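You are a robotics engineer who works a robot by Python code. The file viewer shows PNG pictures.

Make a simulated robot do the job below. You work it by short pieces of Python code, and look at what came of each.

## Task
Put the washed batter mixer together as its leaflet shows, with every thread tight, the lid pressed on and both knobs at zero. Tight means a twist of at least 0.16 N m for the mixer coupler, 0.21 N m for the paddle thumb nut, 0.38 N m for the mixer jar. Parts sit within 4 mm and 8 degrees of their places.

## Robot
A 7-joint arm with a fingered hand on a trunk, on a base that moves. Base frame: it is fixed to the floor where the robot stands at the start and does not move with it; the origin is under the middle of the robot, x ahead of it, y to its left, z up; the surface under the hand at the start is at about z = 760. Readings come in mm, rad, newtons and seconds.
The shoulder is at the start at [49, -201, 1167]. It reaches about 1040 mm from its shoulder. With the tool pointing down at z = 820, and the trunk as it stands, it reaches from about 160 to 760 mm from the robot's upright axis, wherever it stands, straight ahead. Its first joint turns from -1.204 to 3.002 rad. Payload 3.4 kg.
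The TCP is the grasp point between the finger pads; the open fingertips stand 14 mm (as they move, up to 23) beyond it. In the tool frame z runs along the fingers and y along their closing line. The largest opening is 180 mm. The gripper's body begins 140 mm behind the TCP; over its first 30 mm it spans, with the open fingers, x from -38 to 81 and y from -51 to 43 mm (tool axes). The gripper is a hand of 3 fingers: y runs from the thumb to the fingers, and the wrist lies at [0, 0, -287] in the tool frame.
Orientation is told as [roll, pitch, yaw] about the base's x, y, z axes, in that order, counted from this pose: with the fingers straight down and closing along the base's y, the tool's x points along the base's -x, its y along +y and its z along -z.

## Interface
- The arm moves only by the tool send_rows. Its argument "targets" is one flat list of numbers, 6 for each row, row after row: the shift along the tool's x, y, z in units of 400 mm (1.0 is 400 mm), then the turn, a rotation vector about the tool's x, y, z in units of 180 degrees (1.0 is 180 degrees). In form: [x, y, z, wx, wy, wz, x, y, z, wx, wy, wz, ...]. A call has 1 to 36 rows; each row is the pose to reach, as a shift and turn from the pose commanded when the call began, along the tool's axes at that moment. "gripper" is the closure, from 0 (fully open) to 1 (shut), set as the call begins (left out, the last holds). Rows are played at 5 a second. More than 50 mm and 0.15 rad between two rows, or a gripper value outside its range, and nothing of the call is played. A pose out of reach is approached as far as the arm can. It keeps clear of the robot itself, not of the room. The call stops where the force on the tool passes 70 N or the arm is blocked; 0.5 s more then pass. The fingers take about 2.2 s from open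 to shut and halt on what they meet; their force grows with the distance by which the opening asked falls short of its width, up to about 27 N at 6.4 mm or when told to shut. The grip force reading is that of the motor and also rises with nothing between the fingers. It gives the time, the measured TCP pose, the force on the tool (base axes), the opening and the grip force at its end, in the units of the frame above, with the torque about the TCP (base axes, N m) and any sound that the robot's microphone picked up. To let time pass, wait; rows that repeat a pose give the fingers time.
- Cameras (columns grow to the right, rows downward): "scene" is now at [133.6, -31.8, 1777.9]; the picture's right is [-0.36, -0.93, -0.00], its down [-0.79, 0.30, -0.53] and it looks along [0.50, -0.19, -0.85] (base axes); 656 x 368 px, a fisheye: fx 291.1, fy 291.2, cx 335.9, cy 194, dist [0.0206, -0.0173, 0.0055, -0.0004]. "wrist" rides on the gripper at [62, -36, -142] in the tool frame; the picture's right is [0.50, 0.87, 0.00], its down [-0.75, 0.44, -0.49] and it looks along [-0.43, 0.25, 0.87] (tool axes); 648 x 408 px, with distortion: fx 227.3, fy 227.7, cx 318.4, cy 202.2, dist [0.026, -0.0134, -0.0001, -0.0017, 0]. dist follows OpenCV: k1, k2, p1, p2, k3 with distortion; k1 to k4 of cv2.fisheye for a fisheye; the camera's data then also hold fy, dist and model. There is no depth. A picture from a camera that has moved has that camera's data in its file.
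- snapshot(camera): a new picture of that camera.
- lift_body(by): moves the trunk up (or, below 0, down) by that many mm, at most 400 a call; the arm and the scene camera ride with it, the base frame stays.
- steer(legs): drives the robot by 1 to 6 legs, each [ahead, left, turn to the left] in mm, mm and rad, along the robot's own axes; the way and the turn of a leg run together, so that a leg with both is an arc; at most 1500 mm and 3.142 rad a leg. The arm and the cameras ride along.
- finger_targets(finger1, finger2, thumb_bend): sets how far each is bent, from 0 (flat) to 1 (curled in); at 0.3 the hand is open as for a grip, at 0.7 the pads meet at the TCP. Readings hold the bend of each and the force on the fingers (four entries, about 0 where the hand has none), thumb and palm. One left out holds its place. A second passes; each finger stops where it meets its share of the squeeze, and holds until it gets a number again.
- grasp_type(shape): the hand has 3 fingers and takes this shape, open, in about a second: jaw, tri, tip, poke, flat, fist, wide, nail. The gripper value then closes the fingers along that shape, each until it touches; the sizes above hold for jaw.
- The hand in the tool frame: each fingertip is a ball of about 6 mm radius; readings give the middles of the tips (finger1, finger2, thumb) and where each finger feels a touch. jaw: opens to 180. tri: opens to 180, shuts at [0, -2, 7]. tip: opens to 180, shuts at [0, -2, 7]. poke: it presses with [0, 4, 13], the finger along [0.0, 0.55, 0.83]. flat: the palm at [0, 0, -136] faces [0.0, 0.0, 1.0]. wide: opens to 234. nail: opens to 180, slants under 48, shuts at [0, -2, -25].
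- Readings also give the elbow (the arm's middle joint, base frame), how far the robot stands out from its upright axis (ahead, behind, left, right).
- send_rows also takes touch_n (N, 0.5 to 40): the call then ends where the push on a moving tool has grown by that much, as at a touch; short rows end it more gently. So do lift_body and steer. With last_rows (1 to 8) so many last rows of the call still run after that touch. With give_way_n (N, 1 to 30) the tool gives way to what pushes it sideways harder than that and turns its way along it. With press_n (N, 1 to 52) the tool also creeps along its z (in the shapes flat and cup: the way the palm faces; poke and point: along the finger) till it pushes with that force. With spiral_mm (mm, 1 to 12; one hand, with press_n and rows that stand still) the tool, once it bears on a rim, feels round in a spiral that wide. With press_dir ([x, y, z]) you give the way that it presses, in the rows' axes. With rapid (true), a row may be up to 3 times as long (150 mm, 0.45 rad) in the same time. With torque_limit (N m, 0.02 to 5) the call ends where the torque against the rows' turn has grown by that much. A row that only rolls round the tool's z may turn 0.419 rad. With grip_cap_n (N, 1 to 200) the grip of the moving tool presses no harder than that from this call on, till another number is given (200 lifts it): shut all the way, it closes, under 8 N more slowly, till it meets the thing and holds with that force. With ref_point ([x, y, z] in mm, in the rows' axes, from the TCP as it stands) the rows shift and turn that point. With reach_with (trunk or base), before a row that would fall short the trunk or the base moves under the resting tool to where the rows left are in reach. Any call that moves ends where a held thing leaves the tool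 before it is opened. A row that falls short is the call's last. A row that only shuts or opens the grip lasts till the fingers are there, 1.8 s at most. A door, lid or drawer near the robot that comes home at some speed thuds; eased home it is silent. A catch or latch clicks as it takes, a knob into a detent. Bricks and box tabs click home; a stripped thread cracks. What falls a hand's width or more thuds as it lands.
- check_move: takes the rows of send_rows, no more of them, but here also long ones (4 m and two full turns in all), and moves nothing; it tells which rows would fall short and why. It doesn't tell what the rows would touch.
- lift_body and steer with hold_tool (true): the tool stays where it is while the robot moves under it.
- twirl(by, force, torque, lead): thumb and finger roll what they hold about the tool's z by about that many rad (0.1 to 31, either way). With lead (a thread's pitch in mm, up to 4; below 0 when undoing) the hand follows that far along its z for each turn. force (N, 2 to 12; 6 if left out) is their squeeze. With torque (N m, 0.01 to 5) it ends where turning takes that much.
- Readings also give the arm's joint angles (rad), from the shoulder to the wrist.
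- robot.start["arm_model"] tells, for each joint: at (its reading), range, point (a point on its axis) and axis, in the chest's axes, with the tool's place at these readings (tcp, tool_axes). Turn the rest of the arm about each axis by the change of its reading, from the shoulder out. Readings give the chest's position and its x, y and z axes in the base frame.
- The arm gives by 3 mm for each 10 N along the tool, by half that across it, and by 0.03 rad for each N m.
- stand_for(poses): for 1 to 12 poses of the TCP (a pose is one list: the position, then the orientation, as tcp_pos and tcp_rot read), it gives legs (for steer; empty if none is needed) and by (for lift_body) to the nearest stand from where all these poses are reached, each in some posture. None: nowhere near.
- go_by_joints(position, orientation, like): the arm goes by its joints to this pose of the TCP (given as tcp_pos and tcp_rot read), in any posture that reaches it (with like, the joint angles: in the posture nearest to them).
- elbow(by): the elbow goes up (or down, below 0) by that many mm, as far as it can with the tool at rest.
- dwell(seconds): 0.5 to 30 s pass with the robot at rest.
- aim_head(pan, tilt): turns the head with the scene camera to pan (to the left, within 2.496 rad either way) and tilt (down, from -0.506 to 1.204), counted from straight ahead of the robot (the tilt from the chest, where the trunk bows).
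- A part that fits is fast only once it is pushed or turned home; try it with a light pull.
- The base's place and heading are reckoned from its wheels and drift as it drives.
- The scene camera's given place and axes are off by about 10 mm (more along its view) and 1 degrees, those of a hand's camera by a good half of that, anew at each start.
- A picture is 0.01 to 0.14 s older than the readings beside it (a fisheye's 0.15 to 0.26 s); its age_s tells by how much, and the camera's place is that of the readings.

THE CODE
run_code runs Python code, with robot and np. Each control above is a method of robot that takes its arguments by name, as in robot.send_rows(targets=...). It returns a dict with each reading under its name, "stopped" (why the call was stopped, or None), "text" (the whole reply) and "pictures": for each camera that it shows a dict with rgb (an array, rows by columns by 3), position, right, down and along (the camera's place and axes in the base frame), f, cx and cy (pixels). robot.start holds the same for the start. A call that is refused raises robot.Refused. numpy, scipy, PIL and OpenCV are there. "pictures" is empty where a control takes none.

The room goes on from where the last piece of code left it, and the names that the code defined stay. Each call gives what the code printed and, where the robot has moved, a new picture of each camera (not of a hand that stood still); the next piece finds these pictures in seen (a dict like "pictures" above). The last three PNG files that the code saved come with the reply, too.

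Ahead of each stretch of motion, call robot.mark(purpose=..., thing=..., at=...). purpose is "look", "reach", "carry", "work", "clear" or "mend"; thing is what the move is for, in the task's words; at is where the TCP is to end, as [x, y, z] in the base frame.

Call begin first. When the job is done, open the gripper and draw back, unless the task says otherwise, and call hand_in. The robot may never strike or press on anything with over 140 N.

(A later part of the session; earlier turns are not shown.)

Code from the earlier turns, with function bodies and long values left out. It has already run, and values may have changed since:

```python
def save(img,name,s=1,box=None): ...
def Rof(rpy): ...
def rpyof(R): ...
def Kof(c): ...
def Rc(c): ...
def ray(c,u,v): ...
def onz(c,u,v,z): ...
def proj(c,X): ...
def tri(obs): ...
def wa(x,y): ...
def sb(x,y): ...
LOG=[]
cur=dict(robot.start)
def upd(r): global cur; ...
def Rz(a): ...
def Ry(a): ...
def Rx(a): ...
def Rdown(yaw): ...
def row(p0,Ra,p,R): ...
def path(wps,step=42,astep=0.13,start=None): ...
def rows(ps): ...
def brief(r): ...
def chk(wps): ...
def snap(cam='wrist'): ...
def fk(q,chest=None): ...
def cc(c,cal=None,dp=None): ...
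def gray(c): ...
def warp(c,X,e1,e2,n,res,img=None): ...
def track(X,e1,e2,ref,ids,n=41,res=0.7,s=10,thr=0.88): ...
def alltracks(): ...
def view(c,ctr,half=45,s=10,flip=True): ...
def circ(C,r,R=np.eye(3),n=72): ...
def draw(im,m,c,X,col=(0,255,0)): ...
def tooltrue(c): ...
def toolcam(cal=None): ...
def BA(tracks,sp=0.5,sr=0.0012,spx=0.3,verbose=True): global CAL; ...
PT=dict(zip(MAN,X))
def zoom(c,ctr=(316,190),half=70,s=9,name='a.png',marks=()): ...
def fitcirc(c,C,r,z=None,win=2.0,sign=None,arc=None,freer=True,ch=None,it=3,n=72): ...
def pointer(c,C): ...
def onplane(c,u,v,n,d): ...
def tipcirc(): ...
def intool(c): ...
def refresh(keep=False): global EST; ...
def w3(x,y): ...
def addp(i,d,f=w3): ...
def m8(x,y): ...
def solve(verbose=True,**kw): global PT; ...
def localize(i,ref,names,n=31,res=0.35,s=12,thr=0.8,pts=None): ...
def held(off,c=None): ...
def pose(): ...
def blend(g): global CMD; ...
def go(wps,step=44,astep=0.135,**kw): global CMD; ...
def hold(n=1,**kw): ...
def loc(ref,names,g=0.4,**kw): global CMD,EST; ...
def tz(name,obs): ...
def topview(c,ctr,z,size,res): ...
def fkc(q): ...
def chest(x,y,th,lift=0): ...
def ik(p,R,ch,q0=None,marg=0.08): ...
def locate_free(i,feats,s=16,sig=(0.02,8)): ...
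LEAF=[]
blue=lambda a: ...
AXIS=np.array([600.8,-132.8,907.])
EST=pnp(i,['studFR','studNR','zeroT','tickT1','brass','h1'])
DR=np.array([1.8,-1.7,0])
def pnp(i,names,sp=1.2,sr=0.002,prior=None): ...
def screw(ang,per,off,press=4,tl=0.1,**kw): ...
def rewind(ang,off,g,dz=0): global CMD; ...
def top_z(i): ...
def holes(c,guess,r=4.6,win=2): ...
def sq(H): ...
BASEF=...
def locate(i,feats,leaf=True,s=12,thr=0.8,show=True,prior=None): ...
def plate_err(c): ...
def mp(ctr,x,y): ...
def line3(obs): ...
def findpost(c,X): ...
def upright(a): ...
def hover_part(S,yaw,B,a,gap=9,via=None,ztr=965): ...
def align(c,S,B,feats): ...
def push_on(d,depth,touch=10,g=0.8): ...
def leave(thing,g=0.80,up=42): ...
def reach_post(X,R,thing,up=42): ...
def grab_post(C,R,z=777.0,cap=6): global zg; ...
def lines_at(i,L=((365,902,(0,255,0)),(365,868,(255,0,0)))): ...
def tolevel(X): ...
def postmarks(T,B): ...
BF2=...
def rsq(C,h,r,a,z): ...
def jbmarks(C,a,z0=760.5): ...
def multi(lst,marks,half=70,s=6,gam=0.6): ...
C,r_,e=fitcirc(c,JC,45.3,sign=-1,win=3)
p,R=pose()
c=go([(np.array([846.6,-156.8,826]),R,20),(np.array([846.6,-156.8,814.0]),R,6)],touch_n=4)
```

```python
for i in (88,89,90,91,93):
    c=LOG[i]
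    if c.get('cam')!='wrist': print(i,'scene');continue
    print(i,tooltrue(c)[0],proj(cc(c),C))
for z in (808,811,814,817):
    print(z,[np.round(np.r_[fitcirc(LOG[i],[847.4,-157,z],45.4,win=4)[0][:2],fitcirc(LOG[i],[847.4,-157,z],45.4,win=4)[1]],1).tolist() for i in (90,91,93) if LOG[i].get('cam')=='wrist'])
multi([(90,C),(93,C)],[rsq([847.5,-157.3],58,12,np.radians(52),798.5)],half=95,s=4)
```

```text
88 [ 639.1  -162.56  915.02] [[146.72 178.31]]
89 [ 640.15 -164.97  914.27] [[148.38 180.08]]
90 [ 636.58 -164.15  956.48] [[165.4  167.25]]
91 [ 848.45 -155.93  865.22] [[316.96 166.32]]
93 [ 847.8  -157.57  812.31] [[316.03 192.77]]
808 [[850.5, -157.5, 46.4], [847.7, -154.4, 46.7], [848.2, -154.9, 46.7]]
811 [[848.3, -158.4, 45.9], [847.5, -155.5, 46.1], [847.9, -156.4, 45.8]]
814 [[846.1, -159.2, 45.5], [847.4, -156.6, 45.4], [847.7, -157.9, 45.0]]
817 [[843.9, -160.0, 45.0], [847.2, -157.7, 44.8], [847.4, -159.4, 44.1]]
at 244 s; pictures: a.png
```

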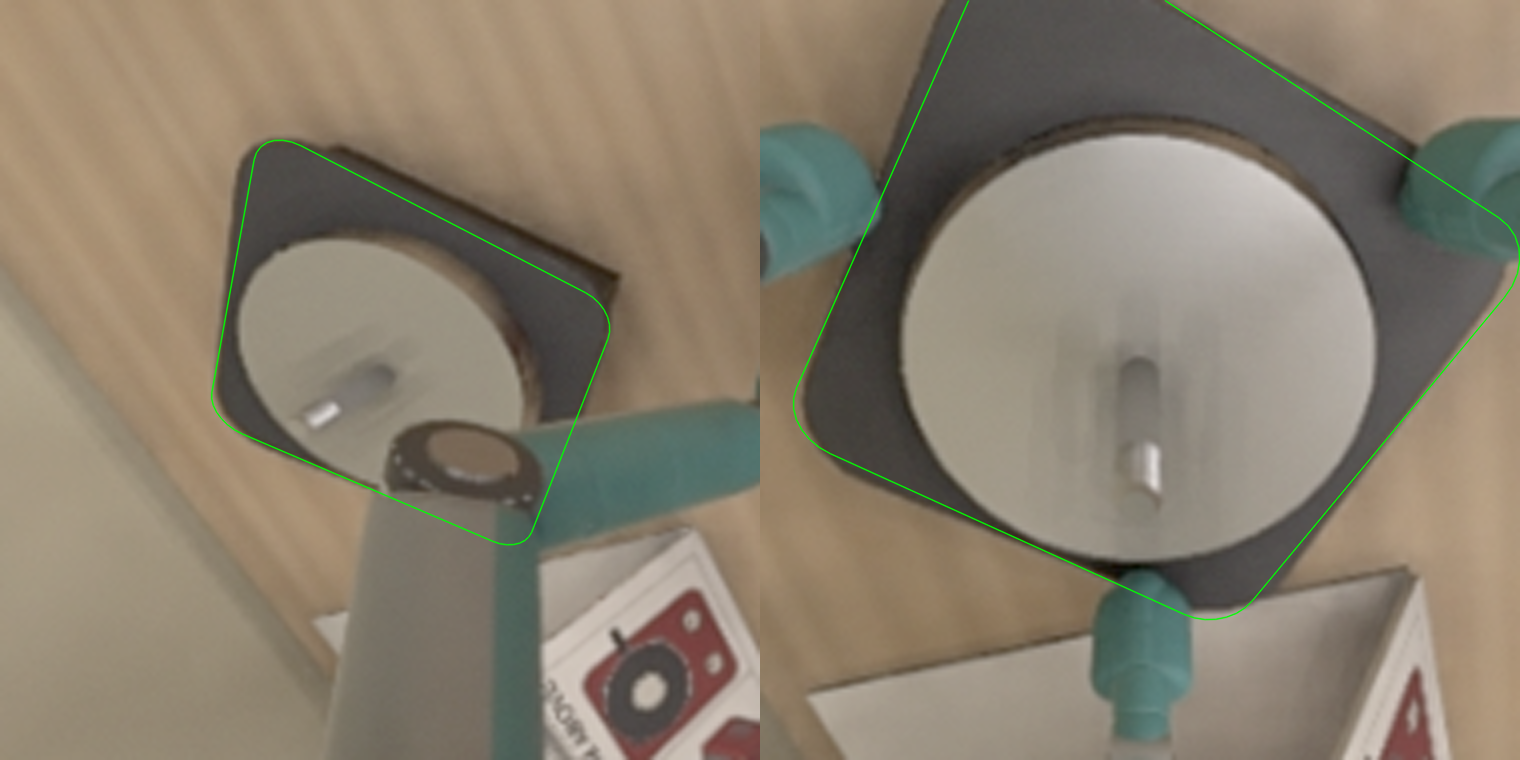

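```python
c=hold(4,gripper=1,grip_cap_n=16)
tipcirc()
print(fitcirc(intool(c),[0,0,-0.5],46,win=4))
save(c['rgb'],'b.png',2)
```

```text
stopped: None | t=246.2 tcp_pos=[846.0, -159.3, 811.3] tcp_rot=[0.007, -0.002, 0.915] force=[0.2, -0.2, 1.2] wrist_torque=[0.01, 0.07, 0.0] finger_gap=85.9 finger_force=16.0 finger forces=[14.2, 14.7, 0.1, 0.1, 15.4, 0.0] joint angles=[1.234, 0.763, -1.246, 1.059, -1.831, 1.491, 1.196]
   > mean force: [0.34, -0.23, 0.15]
   > touch: [[40.7, 23.0, 8.3], [-41.7, 23.9, 7.2], [0.2, -45.8, 4.9]]
   > joints allow a turn about the tool's z of: [1.745, -4.189]
pic 94 tool [ 847.51 -158.6   812.16] [0.0064, -0.0005, 0.9171]
tips [[42.8, 25.5, 7.0], [-44.1, 26.4, 6.9], [0.5, -49.5, 5.6]] centre [-0.91  0.72] r 50.24437023792056
(array([ 0.71,  1.32, -0.5 ]), np.float64(45.65075280784844), np.float64(0.19747629998394578))
at 246 s; pictures: scene, wrist, b.png
```

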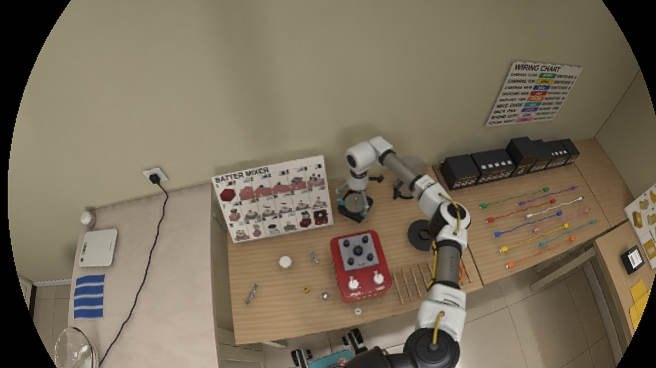

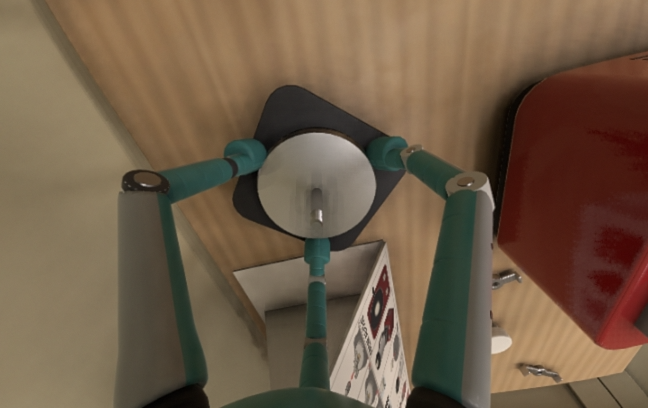

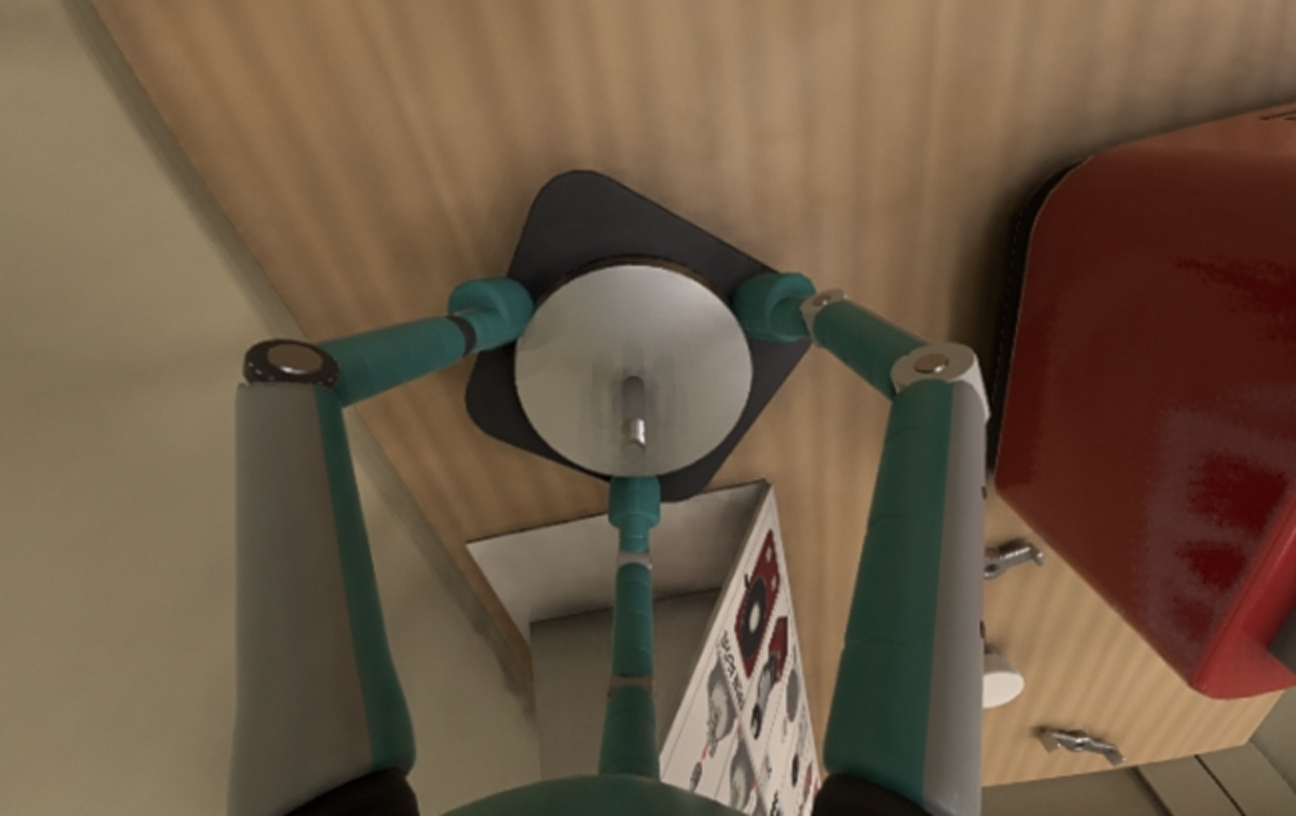

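```python
from scipy.ndimage import map_coordinates,gaussian_filter1d
def fitsq(c,C,h,a,win=3,ext=0.72,it=4,ch=None,ok=None,sign=1):
    k=cc(c);g=gray(c) if ch is None else ch(c['rgb'].astype(np.float32)).astype(np.float32)
    C=np.array(C,float);t=np.linspace(-win,win,41)
    for _ in range(it):
        A=[];E=[];W=[]
        for s in range(4):
            n=np.array([np.cos(a+s*np.pi/2),np.sin(a+s*np.pi/2),0]);e=np.array([-n[1],n[0],0])
            for u in np.linspace(-ext*h,ext*h,31):
                P=C+np.outer(h+t,n)+u*e;uv=proj(k,P)
                rgb=np.stack([map_coordinates(c['rgb'][...,q].astype(float),[uv[:,1],uv[:,0]],order=1) for q in range(3)],1)
                if ok is not None and not ok(rgb): continue
                I=map_coordinates(g,[uv[:,1],uv[:,0]],order=3);D=sign*gaussian_filter1d(I,2.5,order=1,mode='nearest');j=D.argmax()
                if 0<j<40: A.append([n[0],n[1],1,-u]);E.append(t[j]);W.append(D[j])
        A,E,W=map(np.array,(A,E,W));W=np.minimum(W/np.median(W),1.2);ww=W.copy()
        for q in range(8):
            s_=np.linalg.lstsq(A*ww[:,None],E*ww,rcond=None)[0];res=E-A@s_;ww=W/np.sqrt(1+(res/0.3)**2)
        C[:2]+=s_[:2];h+=s_[2];a+=s_[3]
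    return C,h,np.degrees(a),np.median(abs(res)),len(E)
okf=lambda rgb:(rgb[-5:,0]>rgb[-5:,2]+15).all() and (rgb[:5].max()<80) and (rgb[:,1]<=rgb[:,0]+6).all()
ct=intool(LOG[-1])
for z in (-13,-16,-19): print(fitsq(ct,[0.7,1.3,z],58,np.radians(-3),win=4,ok=okf))
for i in (91,93): print(fitsq(LOG[i],[847.5,-156.5,796],58,np.radians(49),win=4,ok=okf))
F=fitsq(ct,[0.7,1.3,-16],58,np.radians(-3),win=4,ok=okf)
zoom(ct,ctr=(316,175),half=110,s=5,marks=[rsq(F[0][:2],F[1],12,np.radians(F[2]),-16)])
```

```text
(array([ -0.54,   0.47, -13.  ]), np.float64(59.108319181639764), np.float64(3.005575281826859), np.float64(0.046624469343689315), 86)
(array([  0.7 ,   1.11, -16.  ]), np.float64(60.166434040587966), np.float64(2.977461187867325), np.float64(0.14346633483998297), 86)
(array([  1.86,   1.78, -19.  ]), np.float64(61.17037425169317), np.float64(3.0052594829886927), np.float64(0.14447497827223169), 88)
(array([ 847.45, -155.78,  796.  ]), np.float64(60.449926497469484), np.float64(55.35812851365599), np.float64(0.02170231246173615), 121)
(array([ 847.84, -156.65,  796.  ]), np.float64(60.197315721674464), np.float64(55.30272756630903), np.float64(0.015518673699562885), 98)
at 246 s; pictures: a.png
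```

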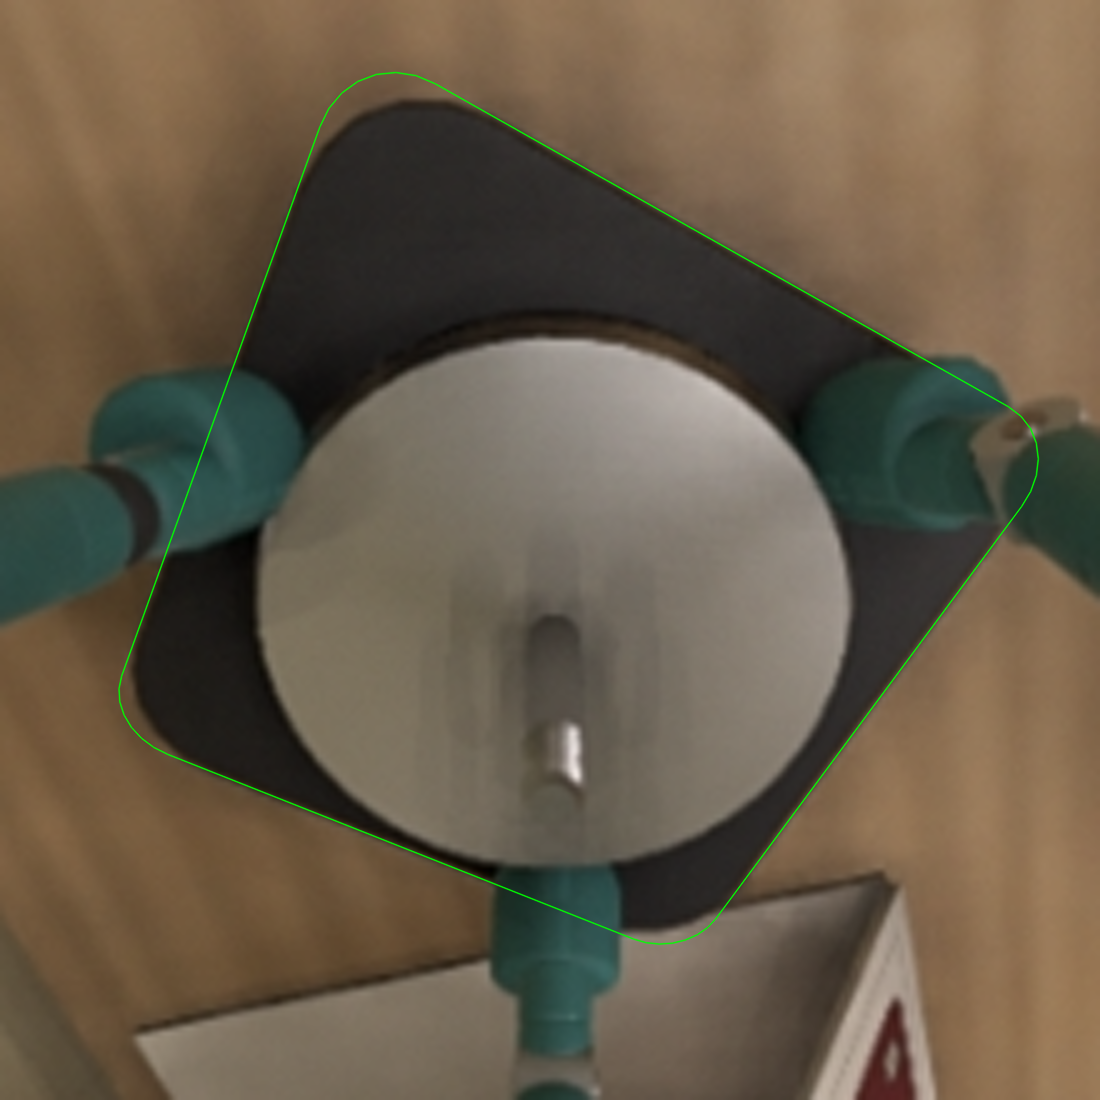

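```python
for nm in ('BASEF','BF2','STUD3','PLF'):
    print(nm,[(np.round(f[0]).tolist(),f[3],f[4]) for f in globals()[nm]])
print(len(LEAF),[np.round(l[0]).tolist() for l in LEAF])
print({k:np.round(v,1).tolist() for k,v in PT.items()})
for i in (70,76,80,84,88,89,90):
    c=LOG[i]
    if c.get('cam')=='wrist': print(i,tooltrue(c)[0],np.degrees(rpyof(tooltrue(c)[1])[2]))
save(LOG[90]['rgb'],'b.png',2)
```

```text
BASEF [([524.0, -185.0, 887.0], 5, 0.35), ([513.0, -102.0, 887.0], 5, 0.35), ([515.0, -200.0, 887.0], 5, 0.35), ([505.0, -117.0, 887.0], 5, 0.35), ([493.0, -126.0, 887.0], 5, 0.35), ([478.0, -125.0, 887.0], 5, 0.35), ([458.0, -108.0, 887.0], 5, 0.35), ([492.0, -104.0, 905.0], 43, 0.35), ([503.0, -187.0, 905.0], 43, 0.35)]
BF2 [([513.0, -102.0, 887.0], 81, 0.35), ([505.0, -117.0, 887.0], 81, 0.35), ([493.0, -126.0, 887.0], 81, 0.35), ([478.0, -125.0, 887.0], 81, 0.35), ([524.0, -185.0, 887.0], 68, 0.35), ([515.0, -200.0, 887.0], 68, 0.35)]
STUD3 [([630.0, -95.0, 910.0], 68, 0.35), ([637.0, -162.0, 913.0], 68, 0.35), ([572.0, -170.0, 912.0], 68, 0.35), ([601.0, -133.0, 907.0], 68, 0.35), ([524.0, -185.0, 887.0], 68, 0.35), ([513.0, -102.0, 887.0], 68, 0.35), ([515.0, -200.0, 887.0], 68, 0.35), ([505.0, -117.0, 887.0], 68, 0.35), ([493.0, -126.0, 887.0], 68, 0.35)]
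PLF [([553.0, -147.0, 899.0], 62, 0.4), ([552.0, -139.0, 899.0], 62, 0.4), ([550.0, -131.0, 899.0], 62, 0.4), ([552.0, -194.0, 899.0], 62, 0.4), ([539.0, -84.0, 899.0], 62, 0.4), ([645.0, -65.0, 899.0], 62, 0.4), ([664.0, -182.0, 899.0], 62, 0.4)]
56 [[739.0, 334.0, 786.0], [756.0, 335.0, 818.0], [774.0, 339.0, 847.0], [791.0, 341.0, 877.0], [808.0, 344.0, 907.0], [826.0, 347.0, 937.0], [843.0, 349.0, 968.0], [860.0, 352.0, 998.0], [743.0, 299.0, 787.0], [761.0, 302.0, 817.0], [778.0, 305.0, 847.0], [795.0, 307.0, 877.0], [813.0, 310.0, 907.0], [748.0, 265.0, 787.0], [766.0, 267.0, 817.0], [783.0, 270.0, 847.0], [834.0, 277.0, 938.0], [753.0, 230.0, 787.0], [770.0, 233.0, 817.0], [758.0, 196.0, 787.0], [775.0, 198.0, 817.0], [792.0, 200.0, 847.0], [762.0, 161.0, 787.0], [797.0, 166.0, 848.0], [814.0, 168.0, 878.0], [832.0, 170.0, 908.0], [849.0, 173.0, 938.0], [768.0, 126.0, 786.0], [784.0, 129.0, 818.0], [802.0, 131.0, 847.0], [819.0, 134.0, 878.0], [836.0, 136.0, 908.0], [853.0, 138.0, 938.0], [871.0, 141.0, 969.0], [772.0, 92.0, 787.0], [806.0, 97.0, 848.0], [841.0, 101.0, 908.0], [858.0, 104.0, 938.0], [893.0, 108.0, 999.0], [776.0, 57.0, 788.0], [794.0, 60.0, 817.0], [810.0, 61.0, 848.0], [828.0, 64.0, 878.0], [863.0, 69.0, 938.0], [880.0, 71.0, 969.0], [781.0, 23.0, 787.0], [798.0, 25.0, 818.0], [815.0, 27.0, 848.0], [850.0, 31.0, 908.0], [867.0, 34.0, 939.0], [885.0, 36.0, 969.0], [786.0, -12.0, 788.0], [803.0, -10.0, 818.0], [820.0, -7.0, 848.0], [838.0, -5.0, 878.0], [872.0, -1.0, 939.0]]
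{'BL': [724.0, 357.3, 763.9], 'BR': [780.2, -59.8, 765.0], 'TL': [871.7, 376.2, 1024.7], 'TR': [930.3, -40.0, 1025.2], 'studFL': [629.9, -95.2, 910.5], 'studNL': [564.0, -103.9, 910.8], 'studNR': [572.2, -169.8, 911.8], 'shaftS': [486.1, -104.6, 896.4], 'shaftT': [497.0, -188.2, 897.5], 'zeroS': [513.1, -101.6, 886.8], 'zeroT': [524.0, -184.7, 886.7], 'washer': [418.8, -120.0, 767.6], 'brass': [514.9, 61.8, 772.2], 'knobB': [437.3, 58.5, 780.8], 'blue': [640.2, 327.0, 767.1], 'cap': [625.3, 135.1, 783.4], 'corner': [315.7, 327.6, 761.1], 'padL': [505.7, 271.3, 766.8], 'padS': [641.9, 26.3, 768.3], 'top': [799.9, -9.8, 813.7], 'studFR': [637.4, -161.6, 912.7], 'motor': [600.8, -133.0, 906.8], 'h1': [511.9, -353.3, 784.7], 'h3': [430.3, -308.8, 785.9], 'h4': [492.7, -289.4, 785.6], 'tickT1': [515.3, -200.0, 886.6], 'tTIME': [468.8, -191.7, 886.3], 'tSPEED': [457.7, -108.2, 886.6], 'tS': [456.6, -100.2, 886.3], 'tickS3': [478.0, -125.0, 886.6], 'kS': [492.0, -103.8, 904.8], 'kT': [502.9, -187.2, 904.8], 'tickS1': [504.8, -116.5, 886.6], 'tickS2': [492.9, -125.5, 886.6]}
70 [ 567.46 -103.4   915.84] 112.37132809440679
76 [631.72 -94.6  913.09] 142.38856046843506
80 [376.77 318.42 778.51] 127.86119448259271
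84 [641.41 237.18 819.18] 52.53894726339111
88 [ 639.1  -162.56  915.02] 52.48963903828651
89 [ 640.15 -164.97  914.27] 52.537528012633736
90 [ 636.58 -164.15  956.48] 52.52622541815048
at 246 s; pictures: b.png
```

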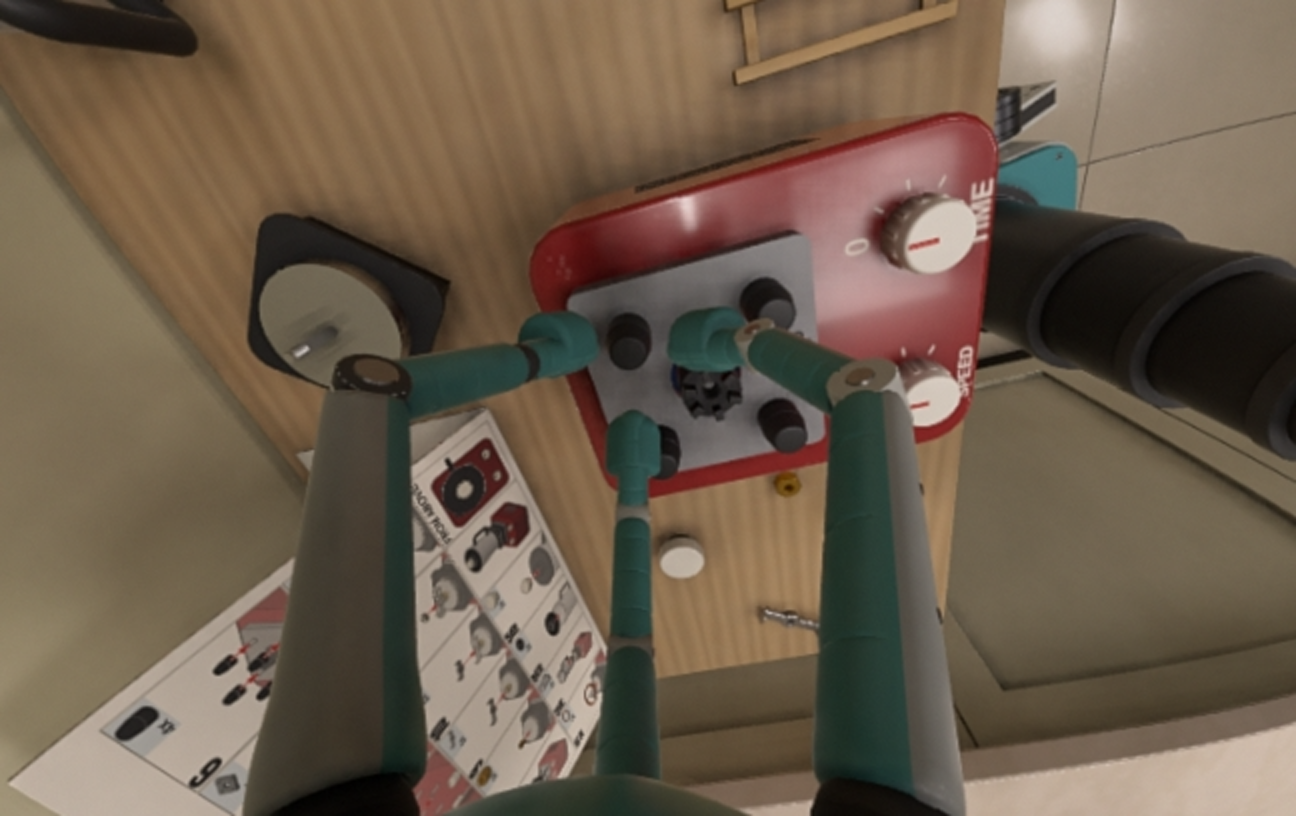

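```python
p,R=pose();JB=np.array([0.7,1.2,-51.5]);yawJ=np.radians(4.3)
tg=np.r_[np.array(AXIS[:2])+DR[:2]-(Rz(yawJ)@JB)[:2],987]
robot.mark(purpose='carry',thing='jar base',at=list(tg-[0,0,36]))
w=[(p+[0,0,20],R,10),(np.array([842,-157,905]),Rdown(0.80)),(np.array([800,-153,975]),Rdown(0.6)),(np.array([735,-147,1000]),Rdown(0.35)),(tg+[12,0,13],Rdown(yawJ)),(tg,Rdown(yawJ),8)]
c=go(w)
save(c['rgb'],'b.png',2)
locate(len(LOG)-1,BASEF+BF2)
ct=intool(c)
print(fitcirc(ct,[0.7,1.3,-0.5],45.65,win=3)); tipcirc()
print(held(JB),AXIS,np.degrees(rpyof(tooltrue(c)[1])))
```

```text
stopped: None | t=249.5 tcp_pos=[600.5, -136.3, 986.3] tcp_rot=[0.002, 0.0, 0.073] force=[0.7, -0.3, -4.2] wrist_torque=[0.04, 0.02, 0.0] finger_gap=85.6 finger_force=16.5 finger forces=[13.4, 15.2, 0.0, 0.0, 14.7, 0.0] joint angles=[1.339, 1.075, -1.145, 2.04, -1.606, 1.796, 2.707]
   > touch: [[38.9, 22.8, 7.6], [-41.3, 23.9, 6.6], [0.0, -45.0, 5.7]]
   > joints allow a turn about the tool's z of: [0.175, -5.585]
pic 95 tool [ 600.69 -135.21  988.16] [0.0004, -0.0008, 0.0763]
   err [-1.3   0.54  1.16]
locate 10 26 [-0.05  0.04 -0.19] [-1.56  1.28 -0.3 ] [0.3 0.3 0.3 0.2 0.7 1.6 0.2 0.2 0.2 0.2]
(array([ 0.73,  1.4 , -0.5 ]), np.float64(45.55177090715982), np.float64(0.16459857929526567))
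tips [[42.0, 24.3, 6.0], [-44.1, 26.4, 6.9], [0.5, -49.5, 5.6]] centre [-1.66  0.28] r 49.8306619413892
[ 599.75 -132.71  936.36] [ 600.8 -132.8  907. ] [-0.03 -0.    4.18]
at 249 s; pictures: scene, wrist, b.png
```

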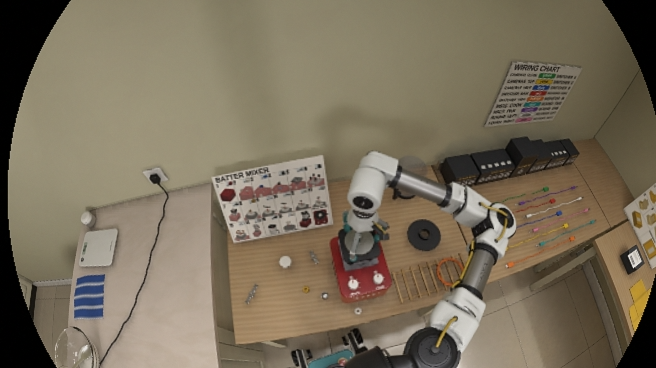

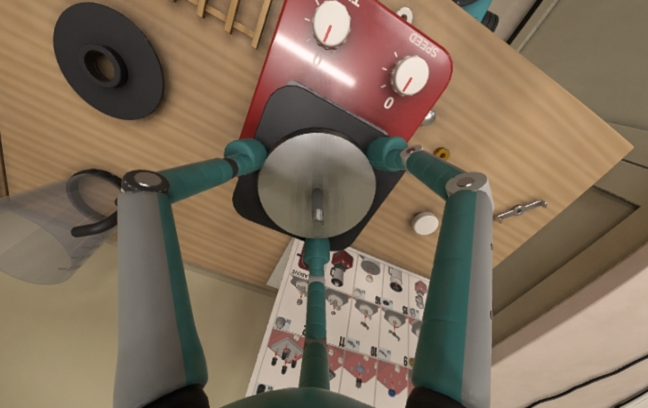

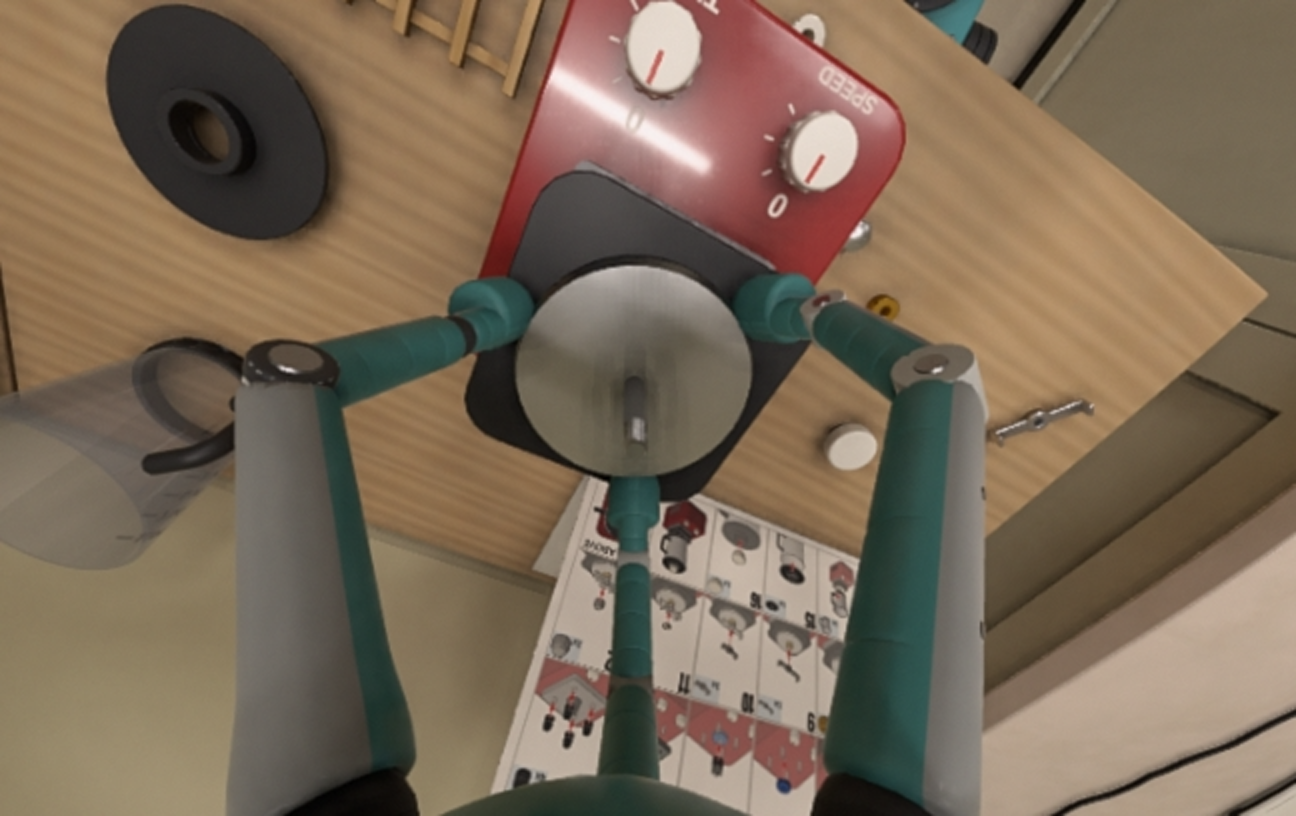

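```python
p,R=pose()
c=go([(p+[0.9,0,-9],R,9),(p+[0.9,0,-42],R,4)],touch_n=8)
locate(len(LOG)-1,BASEF+BF2)
print(held(JB),np.degrees(rpyof(tooltrue(c)[1])))
print(fitcirc(intool(c),[0.7,1.3,-0.5],45.65,win=3));
save(c['rgb'],'b.png',2)
```

```text
stopped: stopped in row 11: the force on the tool changed by as much as was asked; the commanded pose now lies on the row's line, as far along as the tool got | t=252.3 tcp_pos=[603.2, -135.8, 950.0] tcp_rot=[0.004, 0.0, 0.077] force=[-0.3, -0.9, -0.7] wrist_torque=[0.08, 0.01, 0.0] finger_gap=85.5 finger_force=15.3 finger forces=[15.7, 15.7, 0.0, 0.0, 15.5, 0.0] joint angles=[1.274, 1.086, -1.168, 2.037, -1.663, 1.731, 2.686]
   > touch: [[38.6, 22.7, 7.6], [-40.5, 23.9, 7.0], [-0.2, -46.3, 5.5]]
   > joints allow a turn about the tool's z of: [0.349, -5.585]
   > stopped in row 11: the force on the tool changed by as much as was asked; the commanded pose now lies on the row's line, as far along as the tool got
pic 96 tool [ 603.68 -135.3   951.88] [0.0055, 0.0004, 0.0763]
   err [1.24 0.26 6.47]
locate 5 24 [-0.09  0.01 -0.12] [-2.4   1.03  0.28] [0.4 2.4 0.2 0.  0.1]
[ 601.84 -132.83  900.66] [0.23 0.04 4.24]
(array([ 1.25,  1.23, -0.5 ]), np.float64(45.63909050269961), np.float64(0.14320608429067816))
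at 252 s; pictures: scene, wrist, b.png
```

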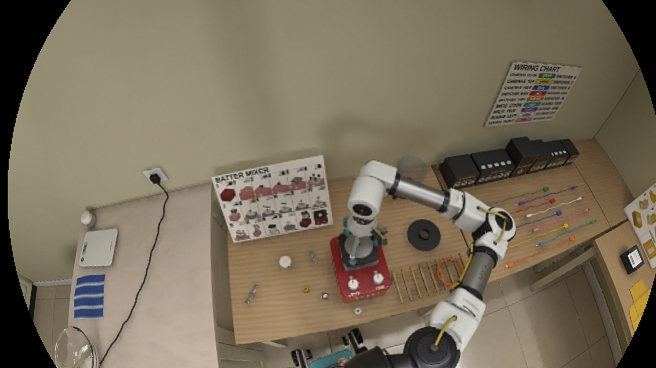

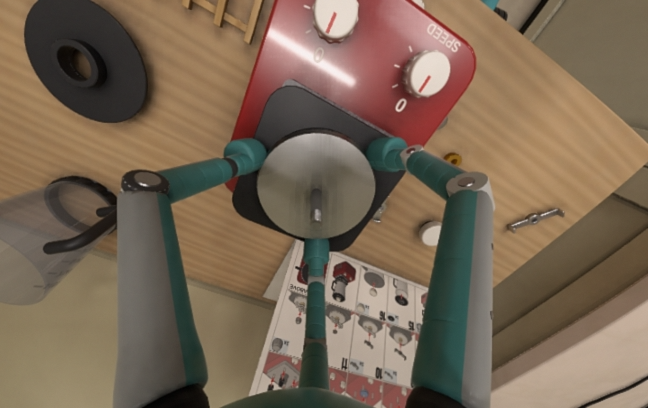

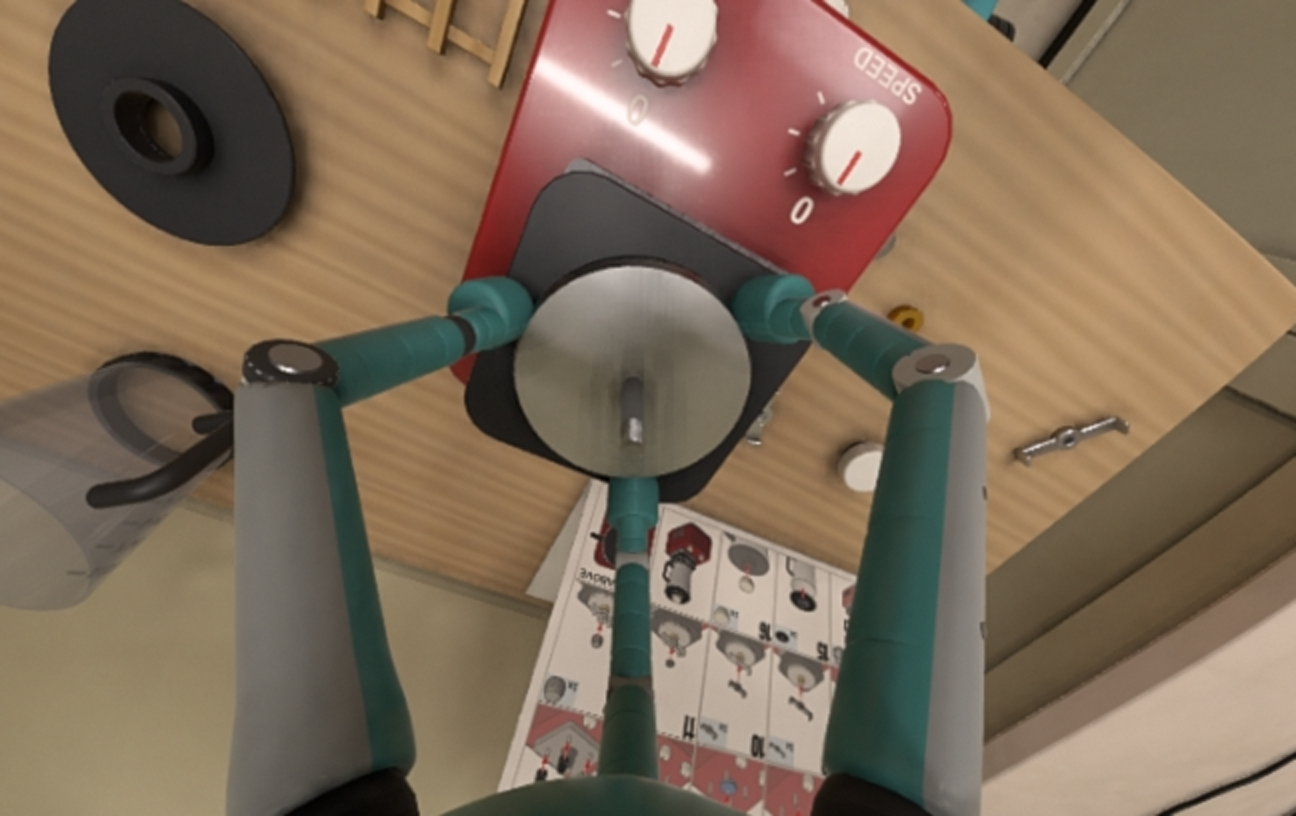

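```python
p,R=pose()
robot.mark(purpose='work',thing='jar base',at=list(p-[0,0,2]))
c=go([(p+[-0.6,0,-9],R,1.5)],touch_n=14)
locate(len(LOG)-1,BASEF+BF2)
print(held(JB),np.degrees(rpyof(tooltrue(c)[1])))
print(fitcirc(intool(c),[0.7,1.3,-0.5],45.65,win=3));tipcirc()
s=snap('scene')
save(LOG[-1]['rgb'],'b.png',8,(320,200,410,310))
```

```text
stopped: stopped in row 7: the force on the tool changed by as much as was asked; the commanded pose now lies on the row's line, as far along as the tool got | t=254.3 tcp_pos=[603.3, -135.8, 949.8] tcp_rot=[0.005, 0.0, 0.074] force=[0.2, -0.4, 0.1] wrist_torque=[0.07, -0.02, -0.01] finger_gap=85.5 finger_force=16.0 finger forces=[15.9, 15.8, 0.0, 0.0, 15.0, 0.0] joint angles=[1.272, 1.084, -1.166, 2.037, -1.665, 1.733, 2.686]
   > touch: [[39.4, 23.0, 6.5], [-41.0, 24.0, 6.9], [-0.1, -45.8, 6.0]]
   > joints allow a turn about the tool's z of: [0.349, -5.585]
   > stopped in row 7: the force on the tool changed by as much as was asked; the commanded pose now lies on the row's line, as far along as the tool got
pic 97 tool [ 603.8 -135.2  951.7] [0.0052, -0.0002, 0.0754]
   err [0.72 0.1  8.82]
locate 5 24 [-0.1   0.   -0.13] [-2.41  0.97  0.38] [0.4 2.4 0.2 0.1 0.1]
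[ 601.99 -132.8   900.58] [ 0.2  -0.    4.19]
(array([ 1.28,  1.28, -0.5 ]), np.float64(45.67695145123929), np.float64(0.1437781654239073))
tips [[42.0, 24.3, 6.0], [-44.5, 25.9, 7.2], [0.5, -49.5, 5.6]] centre [-1.71  0.31] r 49.85922712170745
pic 98 scene
at 254 s; pictures: scene, wrist, b.png
```

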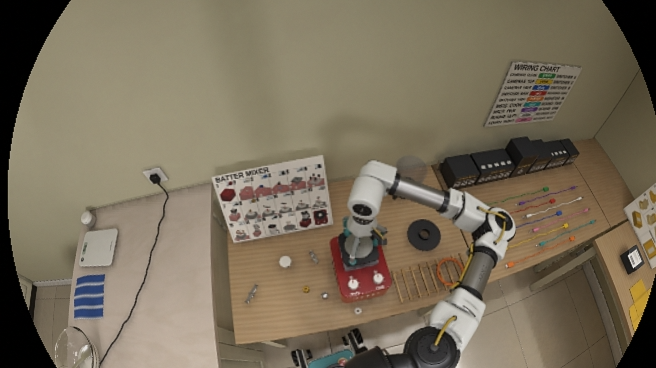

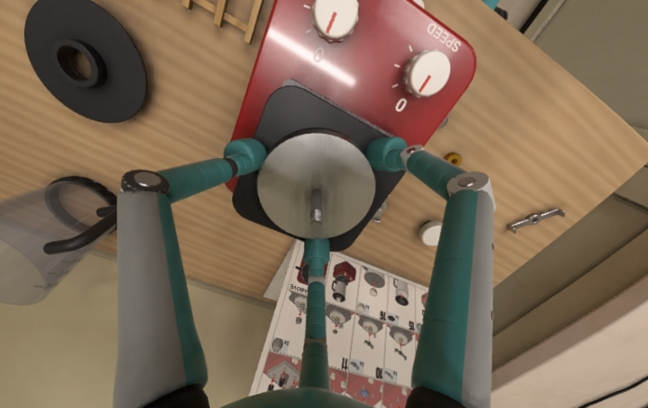

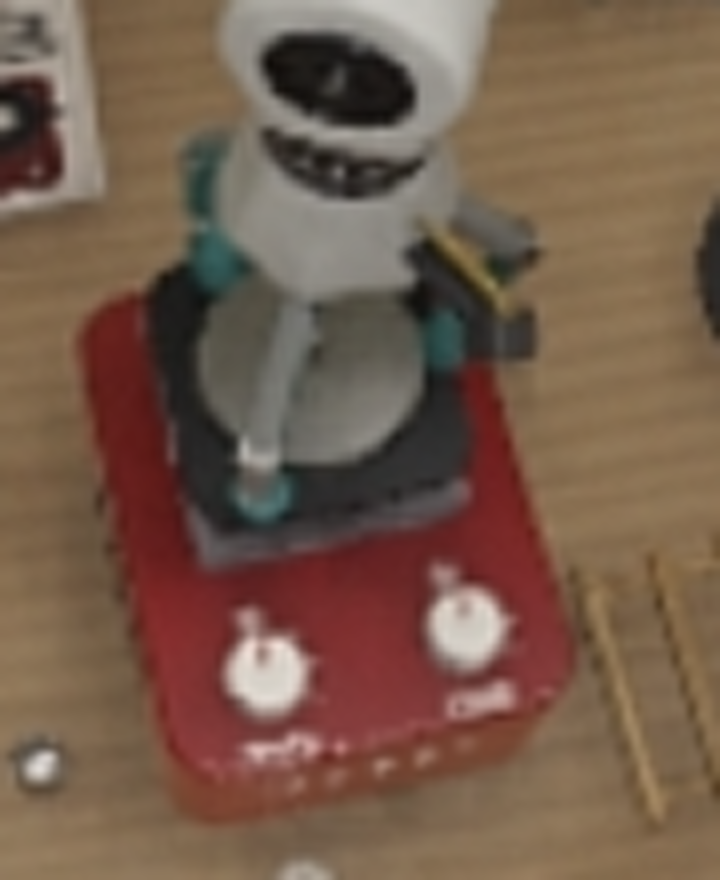

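```python
p,R=pose()
robot.mark(purpose='clear',thing='jar base',at=list(p+[0,0,70]))
hold(1,gripper=0.41)
c=go([(p+[0,0,25],R,25),(p+[-4,6,72],Rdown(0.25))])
i=len(LOG)-1;locate(i,BASEF+BF2)
for z in (948,951,954):
    print(z,[np.round(np.r_[fitcirc(LOG[j],[602,-132.8,z],45.6,win=3)[0][:2],fitcirc(LOG[j],[602,-132.8,z],45.6,win=3)[1]],2).tolist() for j in (96,97,i)])
save(c['rgb'],'b.png',2)
zoom(c,ctr=tuple(proj(cc(c),np.array([602,-133,972]))[0]),half=40,s=12)
```

```text
stopped: None | t=255.9 tcp_pos=[602.8, -135.3, 949.5] tcp_rot=[0.004, 0.001, 0.074] force=[-0.1, -0.6, 3.4] wrist_torque=[0.09, 0.09, 0.0] finger_gap=111.5 finger_force=0.0 finger forces=[2.3, 0.2, 0.0, 0.0, 0.1, 0.0] joint angles=[1.272, 1.082, -1.166, 2.037, -1.663, 1.735, 2.688]
   > mean force: [0.25, -0.48, 1.92]
   > touch: [[57.0, 31.4, 14.1], -, -]
   > joints allow a turn about the tool's z of: [0.349, -5.585]
pic 99 tool [ 600.7  -135.92  951.91] [0.0038, 0.002, 0.0753]
stopped: None | t=257.1 tcp_pos=[598.6, -128.0, 1023.5] tcp_rot=[-0.002, 0.004, 0.246] force=[-0.4, 1.0, 0.5] wrist_torque=[0.03, 0.01, 0.0] finger_gap=105.2 finger_force=0.0 finger forces=[0.1, 0.0, 0.0, 0.0, 0.0, 0.0] joint angles=[1.435, 1.04, -1.152, 2.021, -1.538, 1.857, 2.567]
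   > joints allow a turn about the tool's z of: [0.349, -5.411]
pic 100 tool [ 598.37 -127.67 1022.29] [-0.0021, 0.0054, 0.2476]
   err [-1.44  1.53 -1.41]
locate 10 42 [-0.06 -0.11 -0.17] [-0.84  0.84  1.5 ] [0.2 0.3 0.3 0.2 0.4 0.5 0.3 0.3 0.1 0.2]
948 [[604.0, -131.93, 46.71], [604.05, -131.84, 46.7], [603.31, -132.29, 46.43]]
951 [[602.73, -132.75, 45.85], [602.78, -132.67, 45.84], [602.49, -132.88, 45.83]]
954 [[601.45, -133.57, 44.99], [601.5, -133.49, 44.98], [601.68, -133.48, 45.25]]
at 257 s; pictures: scene, wrist, b.png, a.png
```

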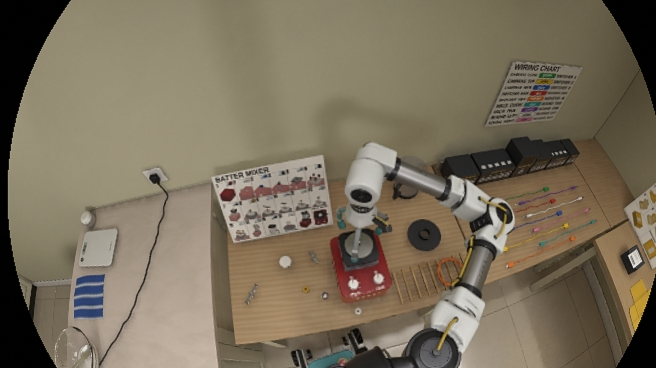

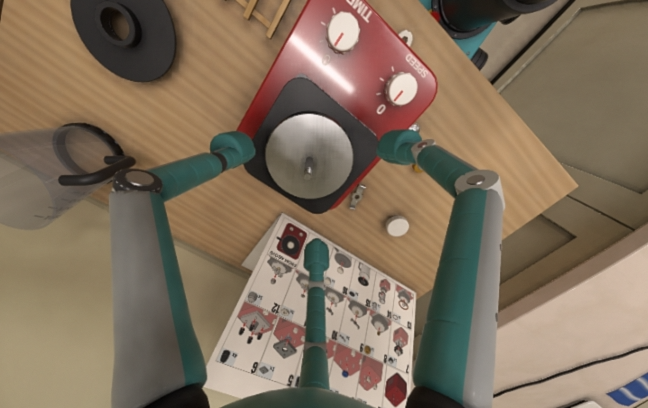

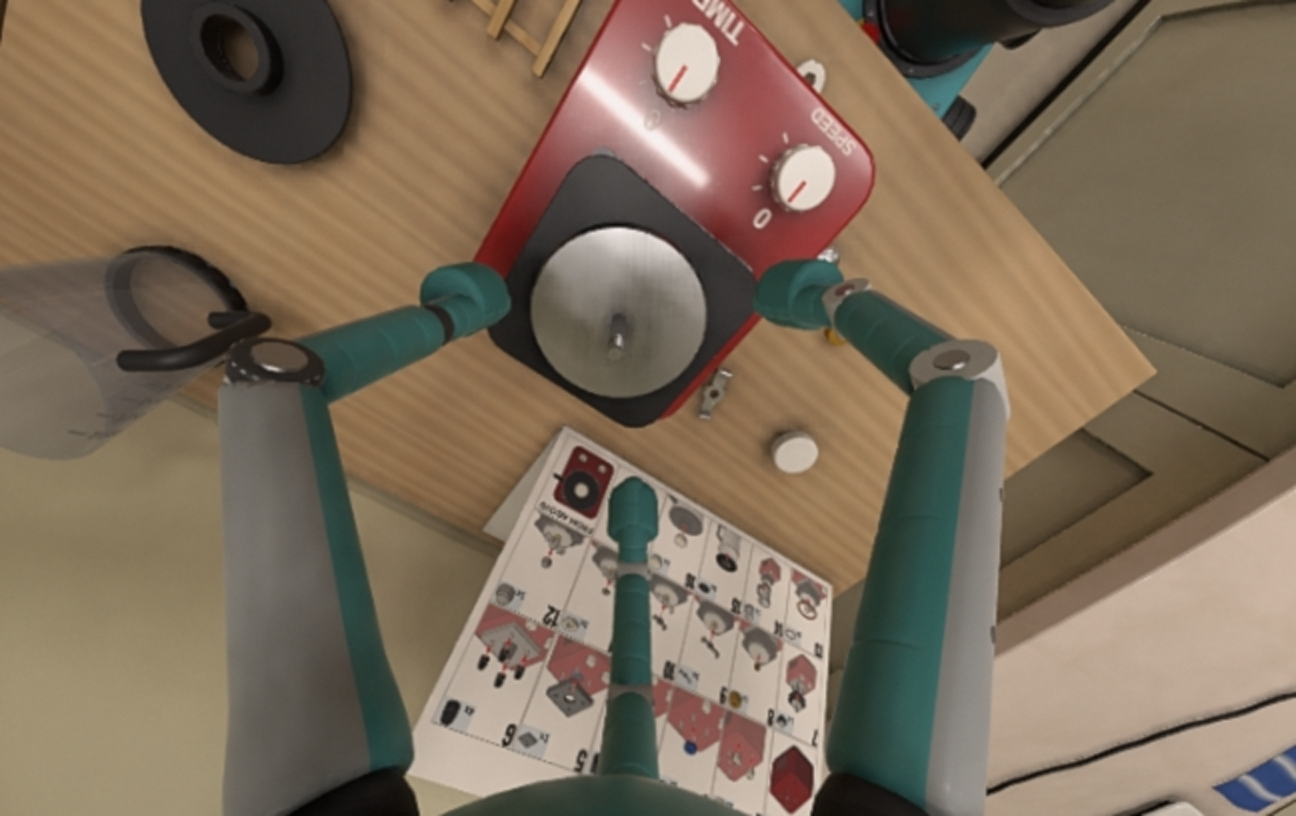

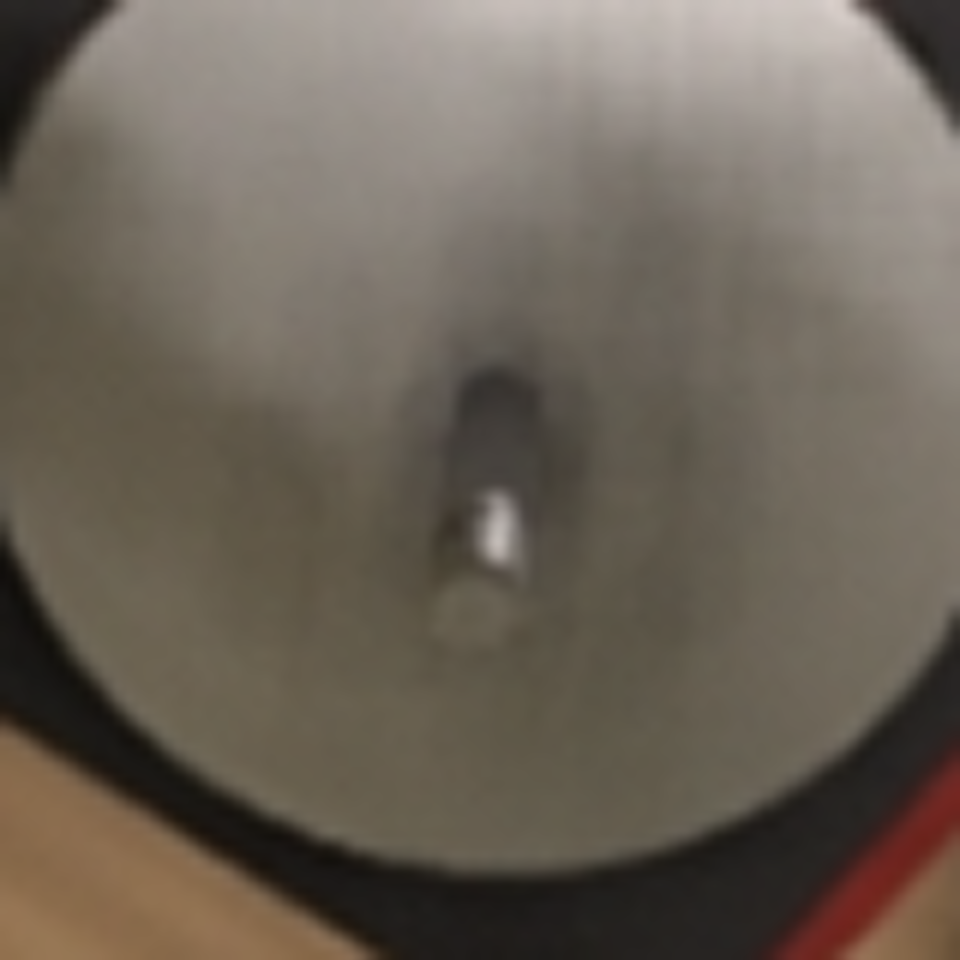

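```python
NECK=np.array([602.6,-132.8,951.2]);NR=45.8
B=PT['brass'];y=0.9
robot.mark(purpose='reach',thing='brass bush',at=[B[0]+DR[0],B[1]+DR[1],775])
c=go([(np.array([570,-50,1015]),Rdown(0.5)),(np.array([530,35,935]),Rdown(0.8)),(np.r_[B[:2]+DR[:2],850],Rdown(y)),(np.r_[B[:2]+DR[:2],808],Rdown(y),21)],gripper=0.77)
save(c['rgb'],'b.png',2)
zoom(c,ctr=tuple(proj(cc(c),B+DR)[0]),half=40,s=12,marks=[circ(B+DR,10.5)])
```

```text
stopped: None | t=259.6 tcp_pos=[514.0, 60.4, 807.1] tcp_rot=[-0.005, 0.006, 0.892] force=[0.6, 0.0, -0.1] wrist_torque=[-0.01, -0.02, 0.0] finger_gap=40.2 finger_force=0.0 finger forces=[0.0, 0.1, 0.0, 0.0, 0.0, 0.0] joint angles=[1.244, 0.543, -1.539, 1.92, -1.918, 1.539, 2.335]
   > joints allow a turn about the tool's z of: [0.698, -5.411]
pic 101 tool [514.92  58.2  807.28] [-0.0047, 0.0041, 0.8949]
   err [-1.77 -1.95 -0.72]
at 260 s; pictures: scene, wrist, b.png, a.png
```

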